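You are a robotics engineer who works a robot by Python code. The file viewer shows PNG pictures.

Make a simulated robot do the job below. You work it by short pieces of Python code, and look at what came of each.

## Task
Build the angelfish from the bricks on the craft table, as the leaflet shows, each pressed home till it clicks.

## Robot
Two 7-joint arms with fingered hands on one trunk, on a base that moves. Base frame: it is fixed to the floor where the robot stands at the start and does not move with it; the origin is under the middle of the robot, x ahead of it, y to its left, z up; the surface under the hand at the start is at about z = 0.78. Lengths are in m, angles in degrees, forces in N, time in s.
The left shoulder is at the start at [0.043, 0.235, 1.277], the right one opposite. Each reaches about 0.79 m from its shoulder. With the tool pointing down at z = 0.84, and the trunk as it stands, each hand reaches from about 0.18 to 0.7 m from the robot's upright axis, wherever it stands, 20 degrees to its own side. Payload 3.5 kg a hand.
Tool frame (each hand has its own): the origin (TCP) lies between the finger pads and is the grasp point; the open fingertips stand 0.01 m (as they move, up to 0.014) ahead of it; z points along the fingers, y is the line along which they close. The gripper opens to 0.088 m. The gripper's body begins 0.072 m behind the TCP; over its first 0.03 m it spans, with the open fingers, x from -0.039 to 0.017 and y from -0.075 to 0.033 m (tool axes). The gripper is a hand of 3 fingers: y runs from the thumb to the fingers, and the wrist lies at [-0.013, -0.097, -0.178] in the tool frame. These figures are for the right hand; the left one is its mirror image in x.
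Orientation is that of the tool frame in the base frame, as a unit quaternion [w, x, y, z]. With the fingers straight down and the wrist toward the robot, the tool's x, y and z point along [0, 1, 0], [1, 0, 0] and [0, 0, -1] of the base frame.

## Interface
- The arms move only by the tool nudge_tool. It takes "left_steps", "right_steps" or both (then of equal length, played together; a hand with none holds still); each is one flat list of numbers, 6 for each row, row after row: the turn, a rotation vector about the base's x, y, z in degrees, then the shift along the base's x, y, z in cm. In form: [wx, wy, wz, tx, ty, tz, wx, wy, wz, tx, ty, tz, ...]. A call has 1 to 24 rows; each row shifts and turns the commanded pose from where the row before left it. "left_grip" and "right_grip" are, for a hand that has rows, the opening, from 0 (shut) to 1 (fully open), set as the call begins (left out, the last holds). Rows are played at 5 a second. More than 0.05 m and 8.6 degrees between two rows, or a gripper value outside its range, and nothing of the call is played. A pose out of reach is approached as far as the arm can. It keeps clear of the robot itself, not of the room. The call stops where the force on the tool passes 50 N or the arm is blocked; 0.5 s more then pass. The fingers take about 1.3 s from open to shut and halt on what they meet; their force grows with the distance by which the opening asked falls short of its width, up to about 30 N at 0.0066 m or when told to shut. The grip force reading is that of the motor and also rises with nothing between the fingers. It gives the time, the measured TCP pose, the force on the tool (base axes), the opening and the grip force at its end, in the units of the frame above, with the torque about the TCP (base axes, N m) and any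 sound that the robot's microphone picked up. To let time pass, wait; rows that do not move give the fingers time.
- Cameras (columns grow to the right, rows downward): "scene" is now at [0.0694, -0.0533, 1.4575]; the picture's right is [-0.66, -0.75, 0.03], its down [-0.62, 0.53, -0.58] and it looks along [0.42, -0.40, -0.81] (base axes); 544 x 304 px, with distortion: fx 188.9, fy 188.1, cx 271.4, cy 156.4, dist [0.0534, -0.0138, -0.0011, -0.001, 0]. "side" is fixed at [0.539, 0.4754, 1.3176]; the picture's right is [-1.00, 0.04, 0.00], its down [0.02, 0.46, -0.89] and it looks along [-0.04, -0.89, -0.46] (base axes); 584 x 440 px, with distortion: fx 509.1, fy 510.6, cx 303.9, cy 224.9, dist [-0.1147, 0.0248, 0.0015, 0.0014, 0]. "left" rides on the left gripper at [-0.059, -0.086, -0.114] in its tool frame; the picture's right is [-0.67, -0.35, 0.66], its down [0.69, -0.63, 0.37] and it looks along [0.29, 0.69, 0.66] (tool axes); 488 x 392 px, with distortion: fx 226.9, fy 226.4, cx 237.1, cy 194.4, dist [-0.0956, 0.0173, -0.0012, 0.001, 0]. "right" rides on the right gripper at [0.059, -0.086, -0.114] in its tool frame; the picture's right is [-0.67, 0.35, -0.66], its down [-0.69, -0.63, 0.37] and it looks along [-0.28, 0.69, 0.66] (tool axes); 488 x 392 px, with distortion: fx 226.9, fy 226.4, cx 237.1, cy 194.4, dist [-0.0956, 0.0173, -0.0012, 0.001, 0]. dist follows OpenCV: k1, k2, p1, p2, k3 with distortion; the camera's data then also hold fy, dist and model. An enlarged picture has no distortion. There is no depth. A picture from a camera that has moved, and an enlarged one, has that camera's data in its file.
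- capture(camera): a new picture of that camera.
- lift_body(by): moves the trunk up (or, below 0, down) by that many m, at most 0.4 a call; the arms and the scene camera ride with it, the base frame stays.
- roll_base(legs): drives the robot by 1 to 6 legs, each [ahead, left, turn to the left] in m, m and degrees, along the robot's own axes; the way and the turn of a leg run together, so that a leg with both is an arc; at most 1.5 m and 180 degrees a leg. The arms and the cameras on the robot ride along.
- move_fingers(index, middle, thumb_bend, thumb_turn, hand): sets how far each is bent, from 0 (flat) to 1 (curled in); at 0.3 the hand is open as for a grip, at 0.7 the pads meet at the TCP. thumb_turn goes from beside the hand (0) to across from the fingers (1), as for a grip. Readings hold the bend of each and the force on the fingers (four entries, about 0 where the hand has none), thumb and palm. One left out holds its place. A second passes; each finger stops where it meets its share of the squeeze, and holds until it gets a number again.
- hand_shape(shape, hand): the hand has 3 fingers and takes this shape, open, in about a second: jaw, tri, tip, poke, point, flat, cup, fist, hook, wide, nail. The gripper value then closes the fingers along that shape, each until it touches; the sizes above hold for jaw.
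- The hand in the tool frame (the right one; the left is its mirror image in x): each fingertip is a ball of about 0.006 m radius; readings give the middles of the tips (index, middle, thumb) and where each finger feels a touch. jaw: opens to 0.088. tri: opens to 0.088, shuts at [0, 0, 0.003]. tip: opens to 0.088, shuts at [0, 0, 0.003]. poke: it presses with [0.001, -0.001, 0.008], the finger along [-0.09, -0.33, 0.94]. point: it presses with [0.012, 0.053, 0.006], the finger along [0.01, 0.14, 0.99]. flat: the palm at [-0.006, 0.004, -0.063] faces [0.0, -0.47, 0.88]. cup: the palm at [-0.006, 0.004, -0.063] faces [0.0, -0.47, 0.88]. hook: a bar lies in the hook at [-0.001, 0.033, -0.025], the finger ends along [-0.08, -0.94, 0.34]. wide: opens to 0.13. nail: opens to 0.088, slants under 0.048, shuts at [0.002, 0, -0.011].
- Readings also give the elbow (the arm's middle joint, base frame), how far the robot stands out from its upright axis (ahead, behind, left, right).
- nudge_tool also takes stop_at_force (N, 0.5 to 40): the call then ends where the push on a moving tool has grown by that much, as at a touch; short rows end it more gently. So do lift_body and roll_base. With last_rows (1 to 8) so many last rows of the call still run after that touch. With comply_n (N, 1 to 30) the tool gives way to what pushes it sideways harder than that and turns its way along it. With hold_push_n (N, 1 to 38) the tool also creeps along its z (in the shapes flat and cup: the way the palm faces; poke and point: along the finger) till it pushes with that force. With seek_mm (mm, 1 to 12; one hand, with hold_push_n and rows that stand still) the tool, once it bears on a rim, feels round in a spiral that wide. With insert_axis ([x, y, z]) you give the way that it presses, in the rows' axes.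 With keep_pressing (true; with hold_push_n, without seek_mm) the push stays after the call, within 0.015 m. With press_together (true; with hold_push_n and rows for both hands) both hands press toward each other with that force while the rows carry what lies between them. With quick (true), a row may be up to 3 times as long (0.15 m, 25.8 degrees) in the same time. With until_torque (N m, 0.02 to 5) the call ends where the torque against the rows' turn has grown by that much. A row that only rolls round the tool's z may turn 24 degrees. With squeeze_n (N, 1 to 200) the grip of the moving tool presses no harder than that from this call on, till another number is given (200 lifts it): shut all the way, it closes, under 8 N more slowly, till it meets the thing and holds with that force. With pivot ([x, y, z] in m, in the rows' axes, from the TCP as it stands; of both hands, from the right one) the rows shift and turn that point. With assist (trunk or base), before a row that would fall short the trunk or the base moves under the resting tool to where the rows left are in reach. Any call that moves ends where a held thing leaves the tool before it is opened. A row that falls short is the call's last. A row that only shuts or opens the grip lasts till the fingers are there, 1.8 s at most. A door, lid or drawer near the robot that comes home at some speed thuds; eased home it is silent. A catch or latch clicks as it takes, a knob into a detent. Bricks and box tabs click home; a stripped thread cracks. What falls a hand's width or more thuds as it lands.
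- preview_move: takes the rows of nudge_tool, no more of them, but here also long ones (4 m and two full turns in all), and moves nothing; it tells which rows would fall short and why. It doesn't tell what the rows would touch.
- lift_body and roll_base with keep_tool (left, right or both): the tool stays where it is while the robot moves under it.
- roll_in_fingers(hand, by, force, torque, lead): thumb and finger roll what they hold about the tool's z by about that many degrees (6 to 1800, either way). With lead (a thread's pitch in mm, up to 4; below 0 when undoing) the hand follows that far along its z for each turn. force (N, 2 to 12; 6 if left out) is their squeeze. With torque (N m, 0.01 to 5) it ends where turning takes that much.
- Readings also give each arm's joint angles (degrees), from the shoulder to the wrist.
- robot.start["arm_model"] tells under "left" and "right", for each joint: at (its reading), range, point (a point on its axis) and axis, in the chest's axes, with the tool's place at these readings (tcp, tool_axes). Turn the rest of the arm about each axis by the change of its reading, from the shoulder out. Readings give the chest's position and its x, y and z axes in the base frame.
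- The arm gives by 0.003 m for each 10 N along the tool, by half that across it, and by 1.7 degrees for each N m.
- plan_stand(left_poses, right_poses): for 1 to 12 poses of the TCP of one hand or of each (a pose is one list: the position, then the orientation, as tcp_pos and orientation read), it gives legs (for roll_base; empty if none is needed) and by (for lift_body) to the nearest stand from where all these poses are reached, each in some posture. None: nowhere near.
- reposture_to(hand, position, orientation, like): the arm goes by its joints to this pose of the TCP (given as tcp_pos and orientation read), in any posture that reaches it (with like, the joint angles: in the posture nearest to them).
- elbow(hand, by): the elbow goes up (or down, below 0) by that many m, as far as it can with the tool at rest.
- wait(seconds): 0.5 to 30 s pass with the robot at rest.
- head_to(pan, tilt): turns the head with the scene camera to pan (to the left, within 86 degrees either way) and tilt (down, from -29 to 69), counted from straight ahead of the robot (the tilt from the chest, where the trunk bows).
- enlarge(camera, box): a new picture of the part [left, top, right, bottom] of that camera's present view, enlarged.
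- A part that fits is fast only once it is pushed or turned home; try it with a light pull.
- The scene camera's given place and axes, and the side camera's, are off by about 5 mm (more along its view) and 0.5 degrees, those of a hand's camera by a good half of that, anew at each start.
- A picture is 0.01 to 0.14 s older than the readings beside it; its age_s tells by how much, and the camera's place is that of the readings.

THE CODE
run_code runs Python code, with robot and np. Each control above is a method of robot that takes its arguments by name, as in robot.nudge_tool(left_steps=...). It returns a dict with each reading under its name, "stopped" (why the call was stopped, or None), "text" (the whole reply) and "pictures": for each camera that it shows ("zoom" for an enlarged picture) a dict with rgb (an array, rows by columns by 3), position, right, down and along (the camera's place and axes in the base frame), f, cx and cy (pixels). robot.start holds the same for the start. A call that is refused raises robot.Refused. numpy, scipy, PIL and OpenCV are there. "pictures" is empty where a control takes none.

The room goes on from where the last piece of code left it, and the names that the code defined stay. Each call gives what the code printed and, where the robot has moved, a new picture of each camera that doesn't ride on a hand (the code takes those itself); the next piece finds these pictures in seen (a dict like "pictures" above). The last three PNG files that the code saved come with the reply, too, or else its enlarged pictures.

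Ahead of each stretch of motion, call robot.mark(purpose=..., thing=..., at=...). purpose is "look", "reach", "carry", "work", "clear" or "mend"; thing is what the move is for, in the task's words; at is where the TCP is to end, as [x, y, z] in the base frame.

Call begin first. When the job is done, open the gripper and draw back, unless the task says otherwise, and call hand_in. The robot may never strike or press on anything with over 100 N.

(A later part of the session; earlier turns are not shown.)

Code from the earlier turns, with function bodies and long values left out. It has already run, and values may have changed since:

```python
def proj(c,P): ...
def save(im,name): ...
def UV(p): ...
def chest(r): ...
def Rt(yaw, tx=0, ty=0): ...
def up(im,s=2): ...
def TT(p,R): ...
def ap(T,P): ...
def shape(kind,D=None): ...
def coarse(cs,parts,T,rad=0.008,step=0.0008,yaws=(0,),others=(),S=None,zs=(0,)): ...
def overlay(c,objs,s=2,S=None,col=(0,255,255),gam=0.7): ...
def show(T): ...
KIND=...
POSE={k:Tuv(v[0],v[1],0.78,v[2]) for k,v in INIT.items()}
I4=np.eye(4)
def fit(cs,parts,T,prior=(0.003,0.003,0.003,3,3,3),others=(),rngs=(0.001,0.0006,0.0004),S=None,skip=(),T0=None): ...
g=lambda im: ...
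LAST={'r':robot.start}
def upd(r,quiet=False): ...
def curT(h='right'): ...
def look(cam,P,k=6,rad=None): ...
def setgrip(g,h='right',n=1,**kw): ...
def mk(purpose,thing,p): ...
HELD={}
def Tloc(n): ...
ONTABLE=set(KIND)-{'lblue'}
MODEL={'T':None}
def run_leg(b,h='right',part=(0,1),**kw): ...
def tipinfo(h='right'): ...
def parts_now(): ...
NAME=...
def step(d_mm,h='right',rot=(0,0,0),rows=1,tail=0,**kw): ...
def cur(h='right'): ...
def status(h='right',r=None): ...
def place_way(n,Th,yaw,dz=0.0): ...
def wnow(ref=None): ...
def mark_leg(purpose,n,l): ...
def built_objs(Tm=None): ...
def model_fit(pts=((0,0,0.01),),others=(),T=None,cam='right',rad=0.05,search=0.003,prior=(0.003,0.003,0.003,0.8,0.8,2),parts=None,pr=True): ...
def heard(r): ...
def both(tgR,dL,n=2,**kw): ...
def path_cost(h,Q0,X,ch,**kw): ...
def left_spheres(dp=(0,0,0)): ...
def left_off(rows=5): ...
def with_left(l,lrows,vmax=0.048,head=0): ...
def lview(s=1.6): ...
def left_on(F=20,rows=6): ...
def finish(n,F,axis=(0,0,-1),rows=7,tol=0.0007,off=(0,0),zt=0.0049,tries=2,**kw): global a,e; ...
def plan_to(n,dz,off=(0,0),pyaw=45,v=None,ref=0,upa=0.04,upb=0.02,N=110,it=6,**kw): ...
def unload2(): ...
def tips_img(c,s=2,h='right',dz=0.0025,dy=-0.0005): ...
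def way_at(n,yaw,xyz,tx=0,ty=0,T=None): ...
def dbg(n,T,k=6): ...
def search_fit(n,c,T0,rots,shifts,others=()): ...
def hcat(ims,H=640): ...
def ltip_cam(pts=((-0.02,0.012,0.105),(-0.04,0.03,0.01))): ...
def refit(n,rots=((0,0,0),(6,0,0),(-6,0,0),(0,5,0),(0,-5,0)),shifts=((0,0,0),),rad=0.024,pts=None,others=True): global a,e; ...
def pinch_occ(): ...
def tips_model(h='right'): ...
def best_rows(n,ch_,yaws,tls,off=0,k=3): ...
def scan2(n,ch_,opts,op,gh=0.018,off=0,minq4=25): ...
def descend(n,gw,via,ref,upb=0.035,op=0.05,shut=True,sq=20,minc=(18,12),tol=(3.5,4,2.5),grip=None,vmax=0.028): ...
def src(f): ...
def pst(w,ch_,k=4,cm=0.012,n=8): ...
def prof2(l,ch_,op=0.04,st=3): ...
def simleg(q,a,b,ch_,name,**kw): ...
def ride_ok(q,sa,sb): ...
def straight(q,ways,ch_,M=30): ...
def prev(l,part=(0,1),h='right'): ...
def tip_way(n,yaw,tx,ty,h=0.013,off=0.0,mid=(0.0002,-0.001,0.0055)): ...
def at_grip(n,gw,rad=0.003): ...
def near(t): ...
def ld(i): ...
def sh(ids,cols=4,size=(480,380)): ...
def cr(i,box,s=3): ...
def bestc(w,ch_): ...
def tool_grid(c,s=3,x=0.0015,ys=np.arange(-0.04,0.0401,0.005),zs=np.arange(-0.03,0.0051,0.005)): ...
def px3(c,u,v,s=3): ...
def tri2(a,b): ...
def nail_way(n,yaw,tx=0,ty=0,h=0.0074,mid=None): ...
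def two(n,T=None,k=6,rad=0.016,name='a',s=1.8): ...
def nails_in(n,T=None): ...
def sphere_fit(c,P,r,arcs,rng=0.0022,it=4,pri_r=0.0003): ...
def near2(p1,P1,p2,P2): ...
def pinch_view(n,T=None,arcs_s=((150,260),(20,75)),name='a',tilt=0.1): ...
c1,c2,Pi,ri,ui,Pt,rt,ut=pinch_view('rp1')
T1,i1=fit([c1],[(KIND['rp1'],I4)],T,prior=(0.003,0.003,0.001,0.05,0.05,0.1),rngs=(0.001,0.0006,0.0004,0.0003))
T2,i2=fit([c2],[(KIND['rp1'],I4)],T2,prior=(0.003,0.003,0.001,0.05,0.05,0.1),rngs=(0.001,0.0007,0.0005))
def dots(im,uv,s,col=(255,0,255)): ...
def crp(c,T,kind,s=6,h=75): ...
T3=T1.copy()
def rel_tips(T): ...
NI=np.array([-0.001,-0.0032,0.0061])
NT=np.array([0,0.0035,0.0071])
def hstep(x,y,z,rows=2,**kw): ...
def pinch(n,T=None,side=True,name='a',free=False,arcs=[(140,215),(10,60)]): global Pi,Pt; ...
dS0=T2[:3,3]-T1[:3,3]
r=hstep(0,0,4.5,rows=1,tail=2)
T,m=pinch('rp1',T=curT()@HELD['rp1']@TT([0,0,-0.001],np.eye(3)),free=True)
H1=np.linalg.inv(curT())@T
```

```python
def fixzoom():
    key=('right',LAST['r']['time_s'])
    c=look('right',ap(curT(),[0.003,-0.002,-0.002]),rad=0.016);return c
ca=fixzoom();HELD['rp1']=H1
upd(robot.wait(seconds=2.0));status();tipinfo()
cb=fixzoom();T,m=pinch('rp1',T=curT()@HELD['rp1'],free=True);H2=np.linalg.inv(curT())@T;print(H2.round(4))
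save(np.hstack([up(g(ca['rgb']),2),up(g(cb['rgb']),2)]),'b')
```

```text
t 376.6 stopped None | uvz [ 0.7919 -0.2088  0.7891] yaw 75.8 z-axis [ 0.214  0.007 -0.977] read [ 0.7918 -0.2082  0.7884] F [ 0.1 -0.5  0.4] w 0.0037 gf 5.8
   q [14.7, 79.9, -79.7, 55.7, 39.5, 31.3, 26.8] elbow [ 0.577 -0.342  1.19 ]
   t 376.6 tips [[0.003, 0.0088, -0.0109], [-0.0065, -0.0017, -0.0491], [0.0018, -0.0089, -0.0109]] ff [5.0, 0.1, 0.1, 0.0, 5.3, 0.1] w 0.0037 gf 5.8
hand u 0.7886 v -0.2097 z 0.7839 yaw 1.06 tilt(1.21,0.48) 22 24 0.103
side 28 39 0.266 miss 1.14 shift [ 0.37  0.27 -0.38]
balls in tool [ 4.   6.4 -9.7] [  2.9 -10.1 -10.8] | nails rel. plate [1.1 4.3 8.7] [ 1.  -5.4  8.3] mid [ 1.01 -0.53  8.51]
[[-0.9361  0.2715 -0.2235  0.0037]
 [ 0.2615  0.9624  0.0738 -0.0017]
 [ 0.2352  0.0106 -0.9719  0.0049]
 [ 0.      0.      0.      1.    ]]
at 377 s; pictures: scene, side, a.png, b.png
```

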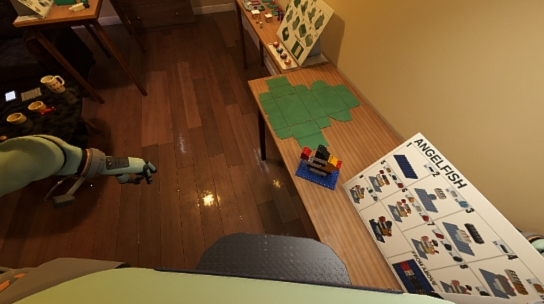

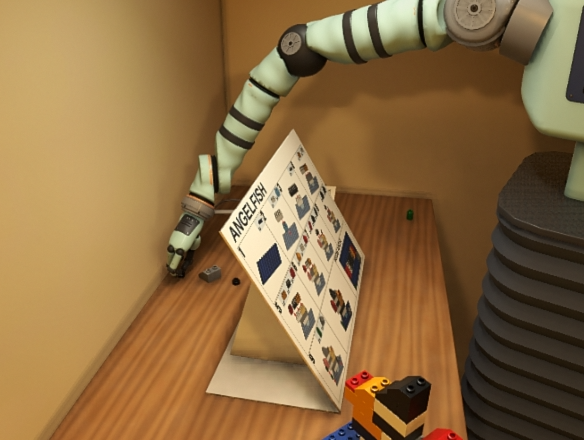

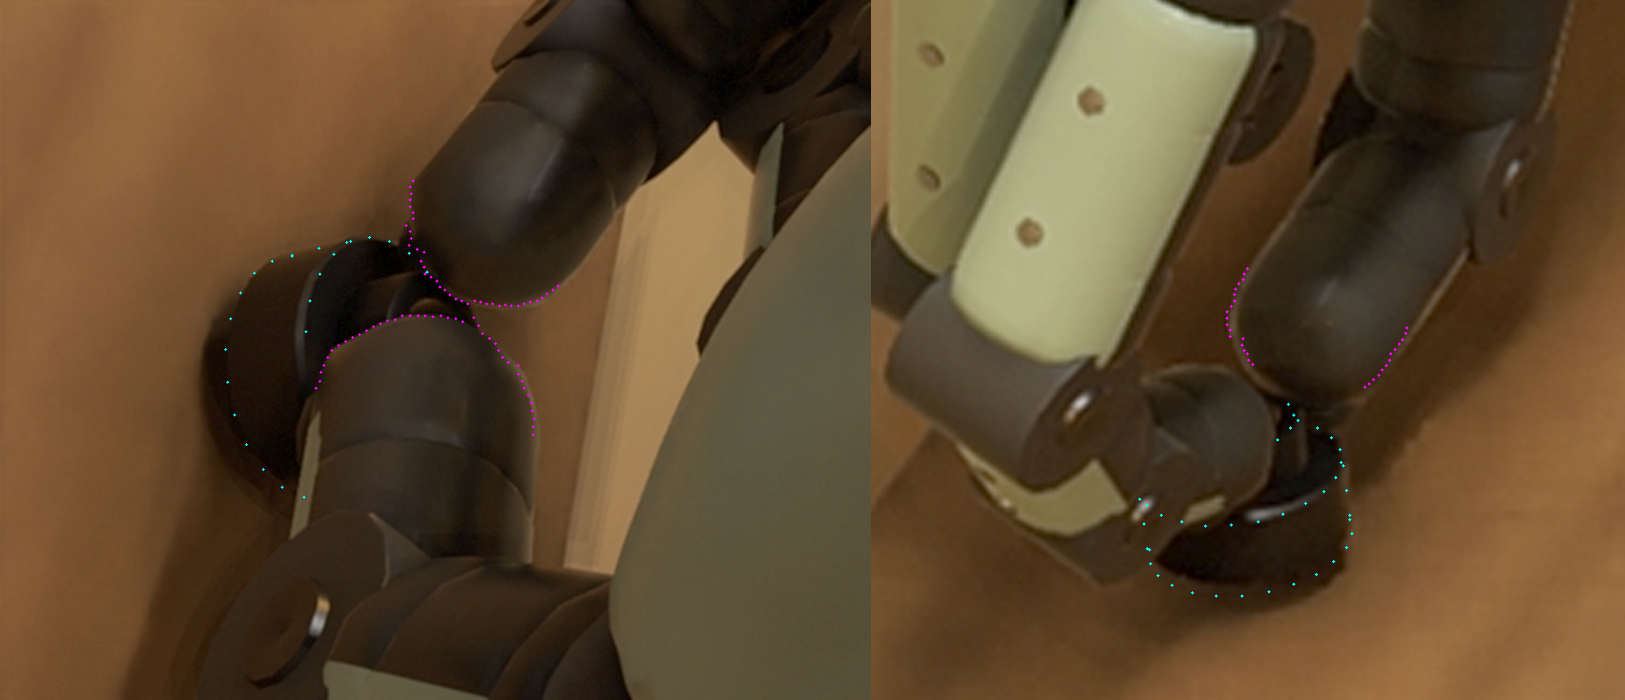

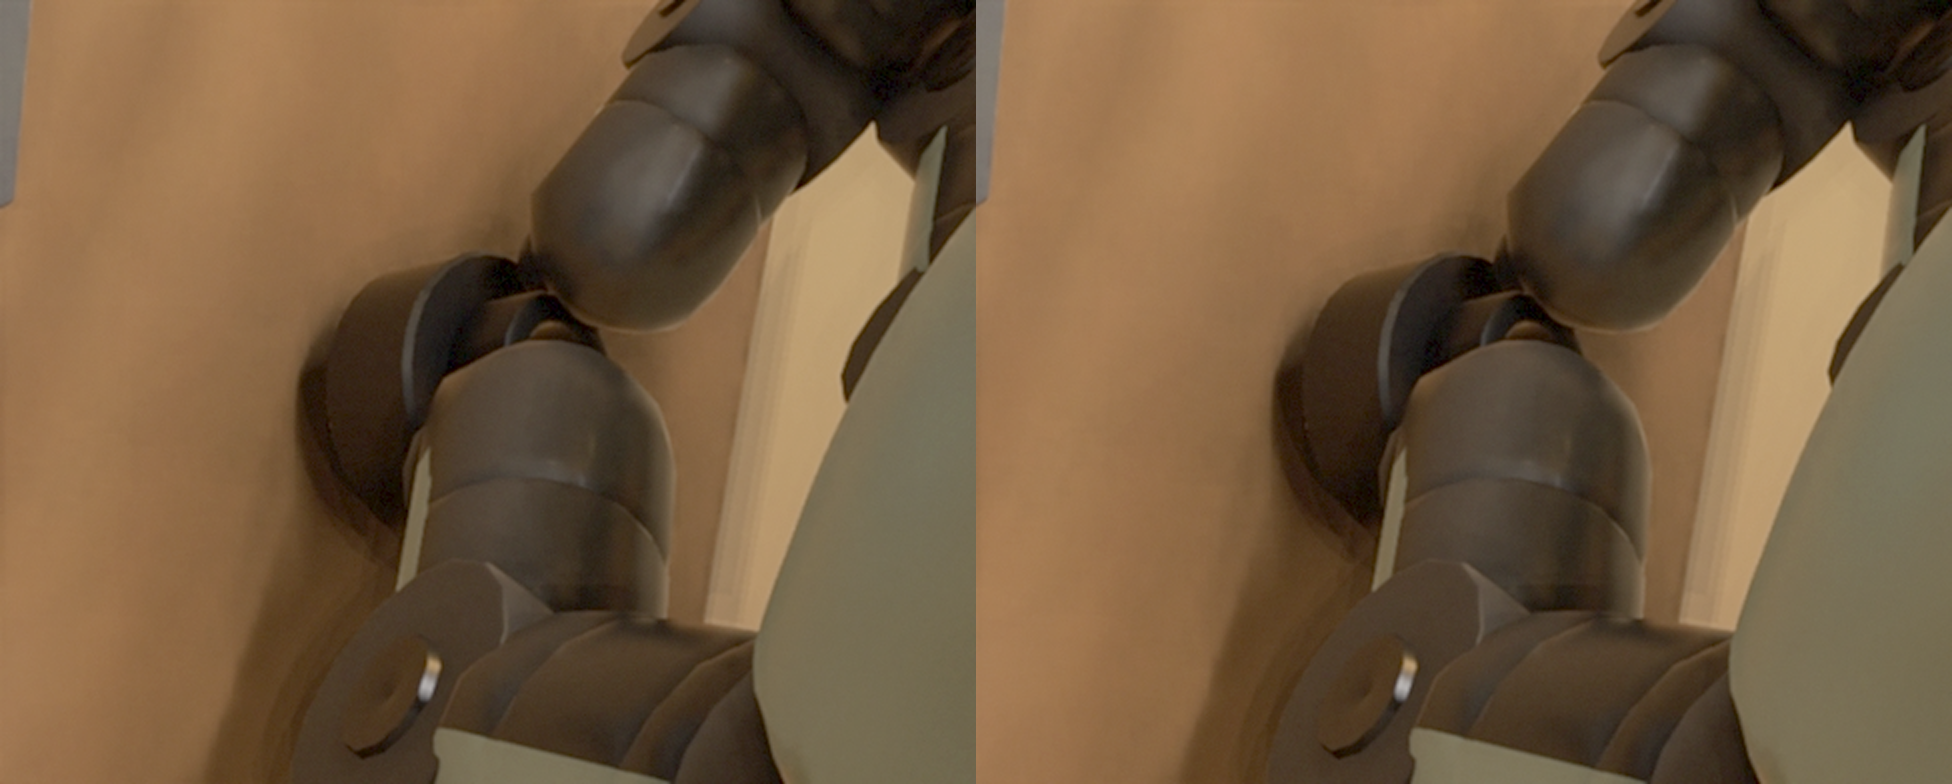

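```python
HELD['rp1']=H2;ONTABLE.discard('rp1')
def sd_part(P,kind,T):
    s=shape(kind);Q=ap(np.linalg.inv(T),P);d=np.full(len(Q),1.0)
    if s['planes']: d=np.max([Q@np.array(n_,float)-o for n_,o in s['planes']],0)
    for x,y,z0,z1,r_ in s['cyl']:
        dr=np.hypot(Q[:,0]-x,Q[:,1]-y)-r_;dz=np.maximum(Q[:,2]-z1,z0-Q[:,2]);d=np.minimum(d,np.where((dr>0)&(dz>0),np.hypot(dr,dz),np.maximum(dr,dz)))
    return d
def cap_pts(a,b,r,n=7,m=40):
    u=np.random.default_rng(0).standard_normal((400,3));u/=np.linalg.norm(u,axis=1)[:,None];return np.vstack([np.array(a)+(np.array(b)-a)*t+u*r for t in np.linspace(0,1,n)])
def box_pts(c,hs): return np.array(c)+np.stack(np.meshgrid(*[np.linspace(-h,h,5) for h in hs]),-1).reshape(-1,3)
bi=np.array([4,6.4,-9.7]);bt=np.array([2.9,-10.1,-10.8])
NAILH={'index':np.vstack([cap_pts(bi,bi+[0.5,12.5,-4],5.7),cap_pts(bi+[-3,13,-4.5],bi+[3.5,13,-4.5],5.5,3),cap_pts(bi+[0.5,13,-4.5],bi+[2,27,-18],6.5),box_pts(bi+[-1,0,5.6],[3,3.3,0.6])])/1000,
 'thumb':np.vstack([cap_pts(bt,bt+[0,-15,-2.5],6.3),cap_pts(bt+[-3.5,-16,-2.5],bt+[3.5,-16,-2.5],6.3,3),cap_pts(bt+[0,-16,-3],bt+[-2,-24,-30],7.5),box_pts(bt+[0,0,6.5],[3.3,3.4,0.6])])/1000,
 'middle':np.vstack([cap_pts([-7,-2,-48],[-8,5,-30],6),cap_pts([-8,5,-28],[-10,32,-27],7)])/1000}
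def seat_clear(n,yaw,tx,ty,oth,sink=0.0008):
    Tm=MODEL['T'];Tt=Tm@Tloc(n);R=Rt(yaw,tx,ty);p=ap(Tt,[0,0,0.0084-sink])-R@np.array([0.0029,-0.0017,-0.0035]);out=[]
    for k,P in NAILH.items():
        Pw=P@R.T+p;out.append(round(min(sd_part(Pw,KIND[m],Tm@Tloc(m)).min() for m in ['blkSA','blkSB','orS','redP']+oth)*1000,1))
    return out
for n,oth,yaws in (('rp2',[],(46,56,66,76)),('rp1',[],(16,26,36,46)),('rp1',['rp2'],(-4,1,6,11,16,21)),('rp2',['rp1'],(71,76,81,86,91,96))):
    for ty in ((-12,) if not oth else (0,8)): print(n,oth,'ty',ty,[(y,seat_clear(n,y,-3,ty,oth)) for y in yaws])
```

```text
rp2 [] ty -12 [(46, [np.float64(3.2), np.float64(2.0), np.float64(22.9)]), (56, [np.float64(2.6), np.float64(2.2), np.float64(19.9)]), (66, [np.float64(1.9), np.float64(2.2), np.float64(16.0)]), (76, [np.float64(0.6), np.float64(2.3), np.float64(13.2)])]
rp1 [] ty -12 [(16, [np.float64(3.2), np.float64(0.3), np.float64(23.1)]), (26, [np.float64(3.2), np.float64(1.5), np.float64(23.1)]), (36, [np.float64(3.2), np.float64(2.7), np.float64(23.1)]), (46, [np.float64(3.2), np.float64(2.9), np.float64(22.9)])]
rp1 ['rp2'] ty 0 [(-4, [np.float64(2.1), np.float64(-1.6), np.float64(21.9)]), (1, [np.float64(1.4), np.float64(-1.3), np.float64(21.3)]), (6, [np.float64(1.0), np.float64(-0.8), np.float64(20.7)]), (11, [np.float64(0.5), np.float64(0.1), np.float64(20.1)]), (16, [np.float64(0.0), np.float64(0.5), np.float64(19.5)]), (21, [np.float64(-0.4), np.float64(1.0), np.float64(18.8)])]
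rp1 ['rp2'] ty 8 [(-4, [np.float64(2.6), np.float64(-1.2), np.float64(21.5)]), (1, [np.float64(2.2), np.float64(-0.9), np.float64(21.5)]), (6, [np.float64(1.9), np.float64(-0.6), np.float64(21.5)]), (11, [np.float64(1.2), np.float64(0.1), np.float64(20.8)]), (16, [np.float64(0.5), np.float64(0.9), np.float64(20.1)]), (21, [np.float64(0.0), np.float64(1.3), np.float64(19.3)])]
rp2 ['rp1'] ty 0 [(71, [np.float64(1.3), np.float64(-0.8), np.float64(18.6)]), (76, [np.float64(0.9), np.float64(-0.4), np.float64(16.5)]), (81, [np.float64(0.5), np.float64(0.2), np.float64(15.3)]), (86, [np.float64(0.1), np.float64(0.8), np.float64(13.5)]), (91, [np.float64(-0.3), np.float64(0.9), np.float64(12.5)]), (96, [np.float64(-1.1), np.float64(1.6), np.float64(11.2)])]
rp2 ['rp1'] ty 8 [(71, [np.float64(1.7), np.float64(-0.4), np.float64(19.4)]), (76, [np.float64(1.2), np.float64(0.0), np.float64(18.3)]), (81, [np.float64(0.8), np.float64(0.9), np.float64(17.3)]), (86, [np.float64(0.4), np.float64(1.2), np.float64(15.8)]), (91, [np.float64(0.1), np.float64(1.3), np.float64(14.6)]), (96, [np.float64(-0.2), np.float64(1.9), np.float64(13.4)])]
at 377 s; pictures: none, as the robot has not moved
```

```python
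chN=chest(LAST['r'])
Hr=HELD['rp1'].copy();Rh=np.linalg.inv(curT())[:3,:3]@TT([0,0,0],Rt(0)@np.diag([1,1,-1.])@np.diag([-1,1,1.]))[:3,:3]
pw=place_way('rp1',HELD['rp1'],42,0.009);print(pw)
v=[[0.775,-0.14,0.865,68,-1,-12],[0.76,-0.02,0.92,62,-2,-8],[0.70,0.11,0.97,50,-3,-6],[0.53,0.16,0.975,44,-3,-9]]
lb=plan_to('rp1',0.009,pyaw=42,v=v,ref=76,upa=0.025,upb=0.02,N=150,it=9,sig=0.6,want=(0.04,0.035));prof2(lb,chN,op=0.02,st=3);prev(lb)
```

```text
[  0.4074   0.1417   0.9164  41.677   -4.2805 -13.0865]
  back  cost 2.20 arm/hand/self/joint/err/viol/len [ 26  20 174  24   2   0  76] qend [  65   43  -87  108   71 -119  147]
0 [  0.79  -0.21   0.79  75.79  -3.48 -11.9 ] [ 15  79 -81  54  38  32  28] 26 20 325 52
3 [  0.79  -0.19   0.81  75.11  -3.28 -12.05] [ 16  85 -78  64  43  25  27] 37 27 331 62
6 [  0.78  -0.16   0.83  73.91  -2.94 -12.25] [ 17  88 -73  73  49  15  25] 46 36 334 59
9 [  0.77  -0.12   0.86  72.29  -2.54 -12.16] [ 19  90 -69  80  55   4  26] 51 42 334 57
12 [  0.77  -0.08   0.89  70.01  -2.14 -11.46] [ 31  92 -76  83  60  -4  30] 59 41 332 55
15 [  0.77  -0.03   0.92  65.93  -1.89 -10.12] [ 45  92 -84  84  70 -13  31] 58 35 327 55
18 [ 0.77  0.02  0.96 58.41 -2.06 -8.54] [ 50  89 -79  84  70 -28  45] 68 27 322 58
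21 [ 0.75  0.07  0.98 48.78 -2.48 -7.08] [ 55  84 -76  86  67 -45  66] 77 30 316 58
24 [ 0.71  0.11  1.   42.5  -2.44 -6.01] [ 60  79 -74  90  67 -61  82] 75 49 308 54
27 [ 0.65  0.13  1.01 42.54 -1.71 -5.61] [ 63  76 -74  96  67 -71  92] 81 31 302 48
30 [ 0.59  0.15  1.   44.91 -0.99 -5.82] [ 64  72 -75 103  67 -78 101] 100 50 293 41
33 [ 0.54  0.15  1.   46.82 -0.77 -6.72] [ 65  68 -77 109  67 -87 109] 131 79 265 35
36 [ 0.49  0.15  0.99 46.57 -1.43 -8.45] [ 67  61 -79 113  69 -98 121] 134 102 226 31
39 [  0.44   0.15   0.97  44.44  -2.77 -10.76] [  68   54  -82  114   72 -112  135] 122 119 194 30
42 [  0.41   0.14   0.95  42.02  -4.09 -12.8 ] [  68   46  -85  112   76 -121  147] 110 128 175 25
45 [  0.41   0.14   0.92  41.68  -4.28 -13.09] [  65   43  -87  108   71 -119  147] 96 117 174 25
every row is in reach
right fingertips at the last pose, as now bent (base frame): [[0.433, 0.067, 0.925], [0.421, 0.059, 0.964], [0.418, 0.057, 0.924]]
at 377 s; pictures: scene, side
```

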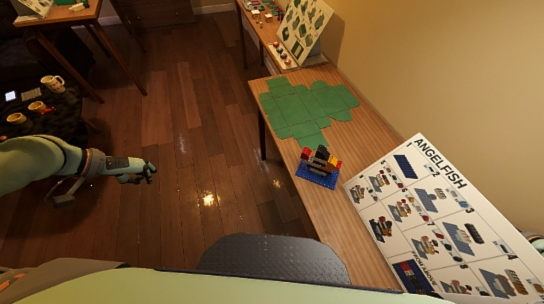

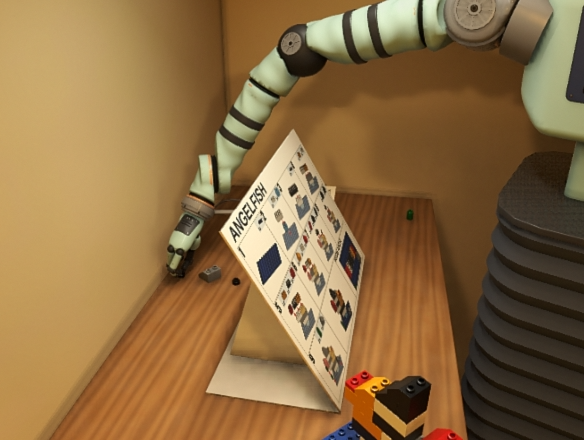

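```python
v=lb['x'][:-2].reshape(-1,6)
lb=plan_to('rp1',0.013,off=(0.002,0),pyaw=42,v=v,ref=76,upa=0.025,upb=0.02,N=80,it=4,sig=0.2,want=(0.04,0.035))
def pcheck(n,name='a',side=True):
    """plate in the nail pinch against the model; two cameras"""
    global Pi,Pt
    T=curT()@HELD[n];c1,c2,Pi,ri,ui,Pt,rt,ut=pinch_view(n,T);Rn=curT()[:3,:3];Ti=np.linalg.inv(curT())
    c1['S']=np.array([np.r_[Pt,rt+0.0006],np.r_[Pt+Rn@[0,-0.006,-0.001],rt+0.0008],np.r_[Pt+Rn@[0,-0.013,-0.002],rt+0.002],np.r_[Pt+Rn@[0.002,-0.001,0.005],0.0035],np.r_[Pi,ri+0.001]])
    T1,i1=fit([c1],[(KIND[n],I4)],T,prior=(0.0006,0.0006,0.0006,4,4,0.1),rngs=(0.001,0.0006,0.0004,0.0003));Hn=Ti@T1
    print('held',(Hn[:3,3]*1000).round(2),Hn[:3,2].round(3),i1['n'],i1['nvis'],i1['med_mm'],'balls',(ap(Ti,Pi)*1000).round(1),(ap(Ti,Pt)*1000).round(1))
    z=Tloc(n)[2,3];Tm,cs=model_fit([(Tloc(n)[0,3]-0.025,-0.008,z),(-0.03,-0.025,0.02)],others=[(KIND[n],T1)],rad=0.04,search=0.004);MODEL['T']=Tm
    e=ap(np.linalg.inv(Tm@Tloc(n)),T1[:3,3]);zt=Tm[:3,:3].T@T1[:3,2];print('  >>',n,'off seat mm',(e*1000).round(2),'tilt(col,row) deg',np.degrees(zt[:2]).round(1))
    ims=[overlay(c1,built_objs()+[(KIND[n],T1)],1.8)]
    if side:
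        c2=look('side',ap(T1,[0,0,0.0]),k=6);S_=np.array([np.r_[Pi,0.007],np.r_[Pi+Rn@[0,0.008,-0.003],0.008],np.r_[Pi+Rn@[0,0.016,-0.006],0.009],np.r_[Pi+Rn@[0,0.026,-0.016],0.01],np.r_[Pt,0.007],np.r_[Pt+Rn@[0,-0.01,-0.002],0.008]]);c2['S']=S_
        Ts,s_=coarse([c2],parts_now(),Tm,rad=0.005,step=0.0007,zs=(-0.002,0));Ts,i_=fit([c2],parts_now(),Ts,prior=(0.004,0.004,0.004,0.1,0.1,0.2),rngs=(0.002,0.001,0.0006))
        D=Ts@np.linalg.inv(Tm);b_=overlay(c2,[(k,D@t) for k,t in built_objs()]+[(KIND[n],D@T1)],4);p=np.array(proj(c2,ap(D@T1,[0,0,0.004]))).ravel()*4;x0=max(0,int(p[0]-450));y0=max(0,int(p[1]-420));ims.append(b_[y0:y0+840,x0:x0+900])
        CH.update(c2=c2,D=D)
    CH.update(c1=c1,T1=T1)
    if name: save(hcat(ims,780),name)
    return e,T1
CH={}
if lb['info'][0]>22 and lb['info'][1]>15 and lb['info'][4]<4 and lb['info'][5]<1.5:
    mark_leg('carry','rp1',lb);r=run_leg(lb,vmax=0.042);print(heard(r));tipinfo();e,T1=pcheck('rp1')
```

```text
back  cost 2.17 arm/hand/self/joint/err/viol/len [ 26  20 173  27   2   0  75] qend [  58   43  -79  109   69 -124  144]
t 378.4 stopped stopped in row 7 (right hand): the held thing left the tool; the commanded pose is now the measured one | uvz [ 0.7702 -0.0689  0.8977] yaw 68.5 z-axis [ 0.193 -0.03  -0.981] read [ 0.7701 -0.0681  0.8974] F [-0.7  0.8 -0.7] w 0.0001 gf 6.0
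   q [20.5, 91.4, -59.8, 84.7, 68.1, -10.5, 23.0] elbow [ 0.585 -0.338  1.258]
   >> stops so far: 1 | stopped in row 7 (right hand): the held thing left the tool; the commanded pose is now the measured one
   rows 21 err mm [ 361.4 -209.2  -22.7] deg [-0.26  2.76 26.91]
[]
   t 378.4 tips [[0.0027, 0.0049, -0.01], [-0.0065, -0.0017, -0.0491], [0.0022, -0.0054, -0.0121]] ff [0.1, 0.0, 0.1, 0.0, 0.0, 0.0] w 0.0001 gf 6.0
held [ 3.75 -1.78  4.94] [-0.224  0.06  -0.973] 1 28 0.038 balls [ 3.7  3.2 -9.5] [  3.4  -6.3 -12.2]
Traceback (most recent call last):
  File "code256", line 23, in <module>
    mark_leg('carry','rp1',lb);r=run_leg(lb,vmax=0.042);print(heard(r));tipinfo();e,T1=pcheck('rp1')
                                                                                       ~~~~~~^^^^^^^
  File "code256", line 10, in pcheck
    z=Tloc(n)[2,3];Tm,cs=model_fit([(Tloc(n)[0,3]-0.025,-0.008,z),(-0.03,-0.025,0.02)],others=[(KIND[n],T1)],rad=0.04,search=0.004);MODEL['T']=Tm
                         ~~~~~~~~~^^^^^^^^^^^^^^^^^^^^^^^^^^^^^^^^^^^^^^^^^^^^^^^^^^^^^^^^^^^^^^^^^^^^^^^^^^^^^^^^^^^^^^^^^^^^^^^^^
  File "code74", line 7, in model_fit
    q=info['n']/info['nvis']-info['med_mm']
                ~~~~^^^^^^^^
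KeyError: 'nvis'
at 378 s; pictures: scene, side, 1344_zoom.png, 1345_zoom.png, 1346_zoom.png
```

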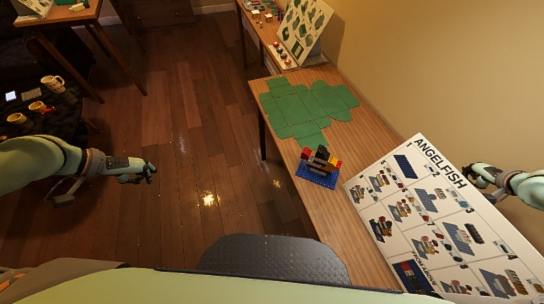

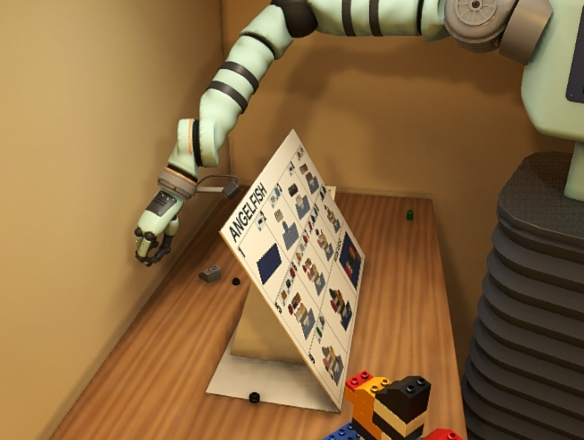

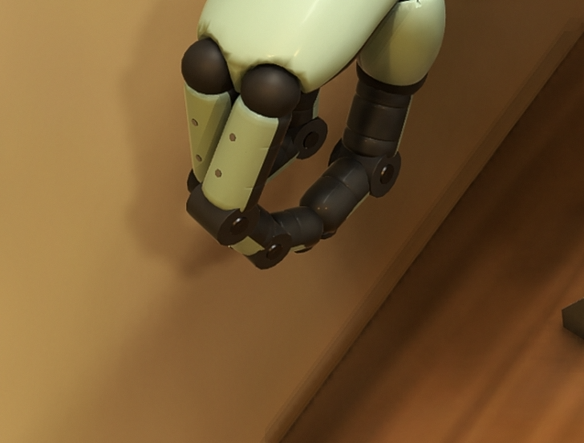

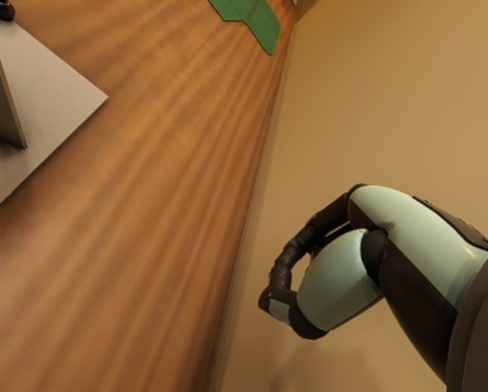

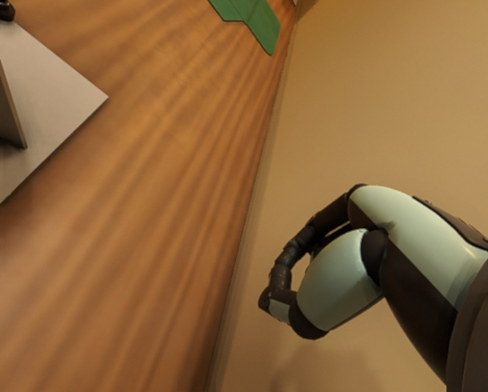

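```python
c=robot.capture(camera='side');print(c['text'][:300]);im=c['pictures']['side']['rgb'];save(up(im,2),'a')
z1=robot.enlarge(camera='side',box=[205,355,305,430])['pictures']['zoom']['rgb'];save(up(g(z1),2),'b')
z2=robot.enlarge(camera='scene',box=[260,90,440,220])['pictures']['zoom']['rgb'];save(up(g(z2),3),'c')
```

```text
taken
at 378 s; pictures: a.png, b.png, c.png
```

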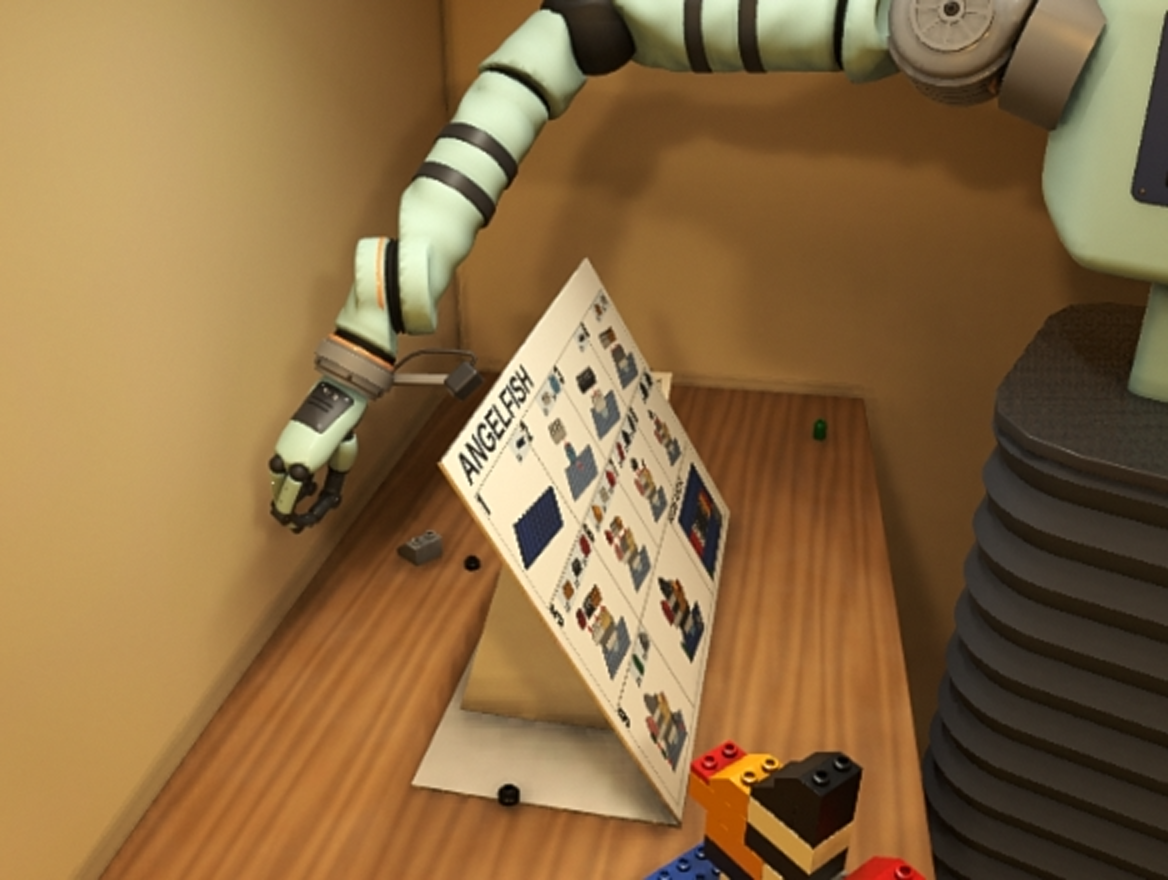

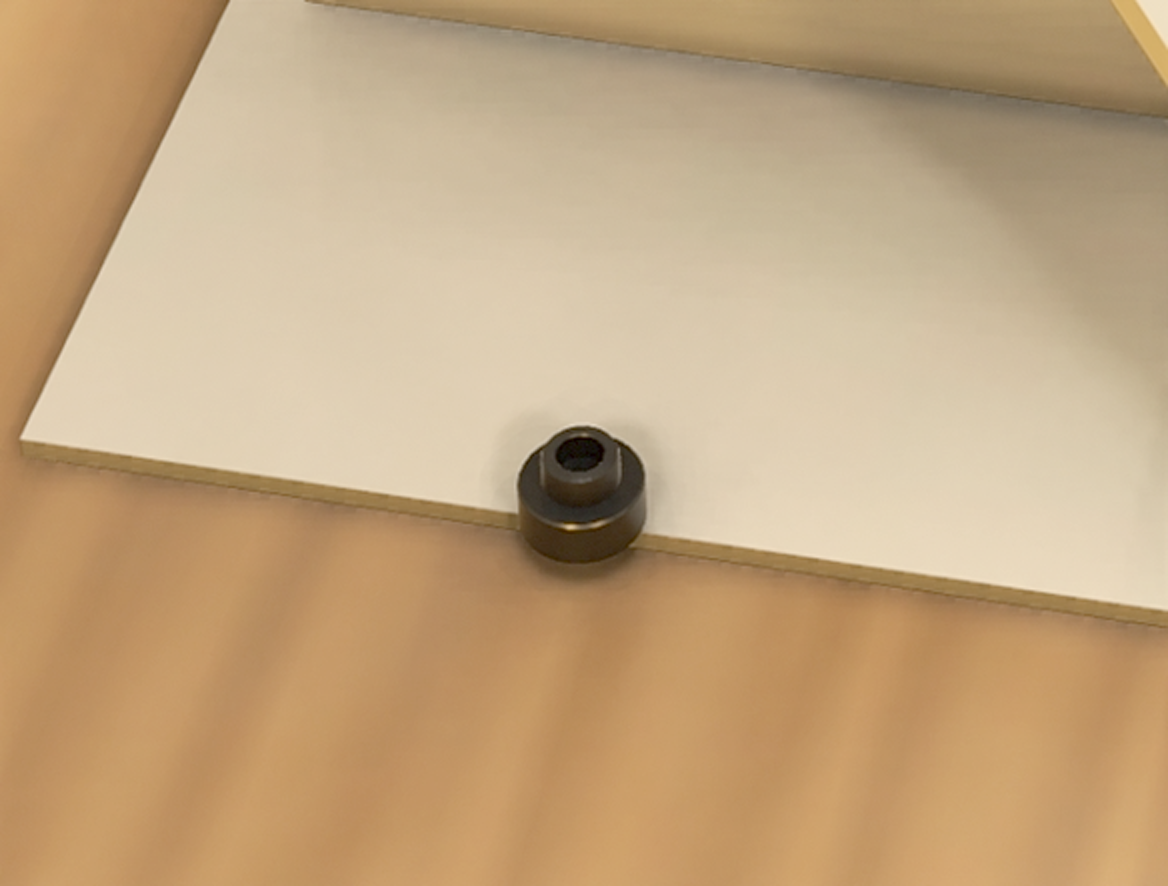

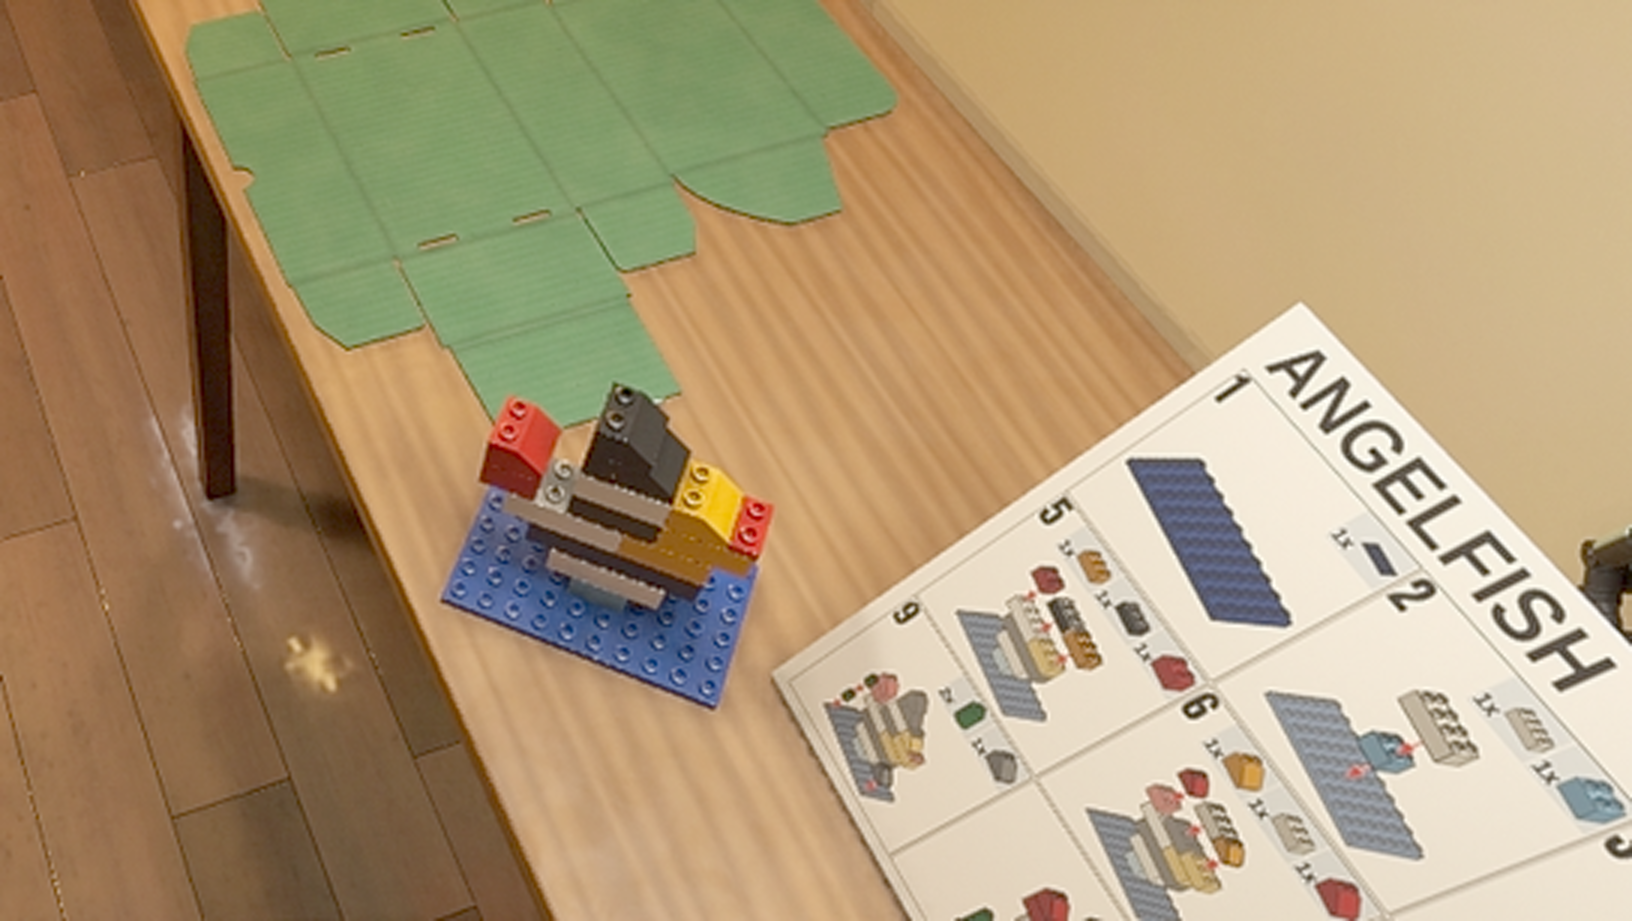

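```python
ONTABLE.add('rp1');print(MODEL['T'].round(4)[:3,3],show(MODEL['T']))
P0=ap(curT(),[0.002,-0.002,-0.018])
cA=look('right',P0,rad=0.03);cB=look('side',P0,k=6);cC=look('scene',P0,k=6)
save(up(g(cA['rgb']),3),'a');save(up(g(cB['rgb'])[120:330,170:430],6),'b');save(up(g(cC['rgb']),3),'c')
```

```text
[0.4183 0.0841 0.78  ] u 0.3934 v 0.1651 z 0.7800 yaw -44.13 tilt(-0.13,0.07)
at 378 s; pictures: a.png, b.png, c.png
```

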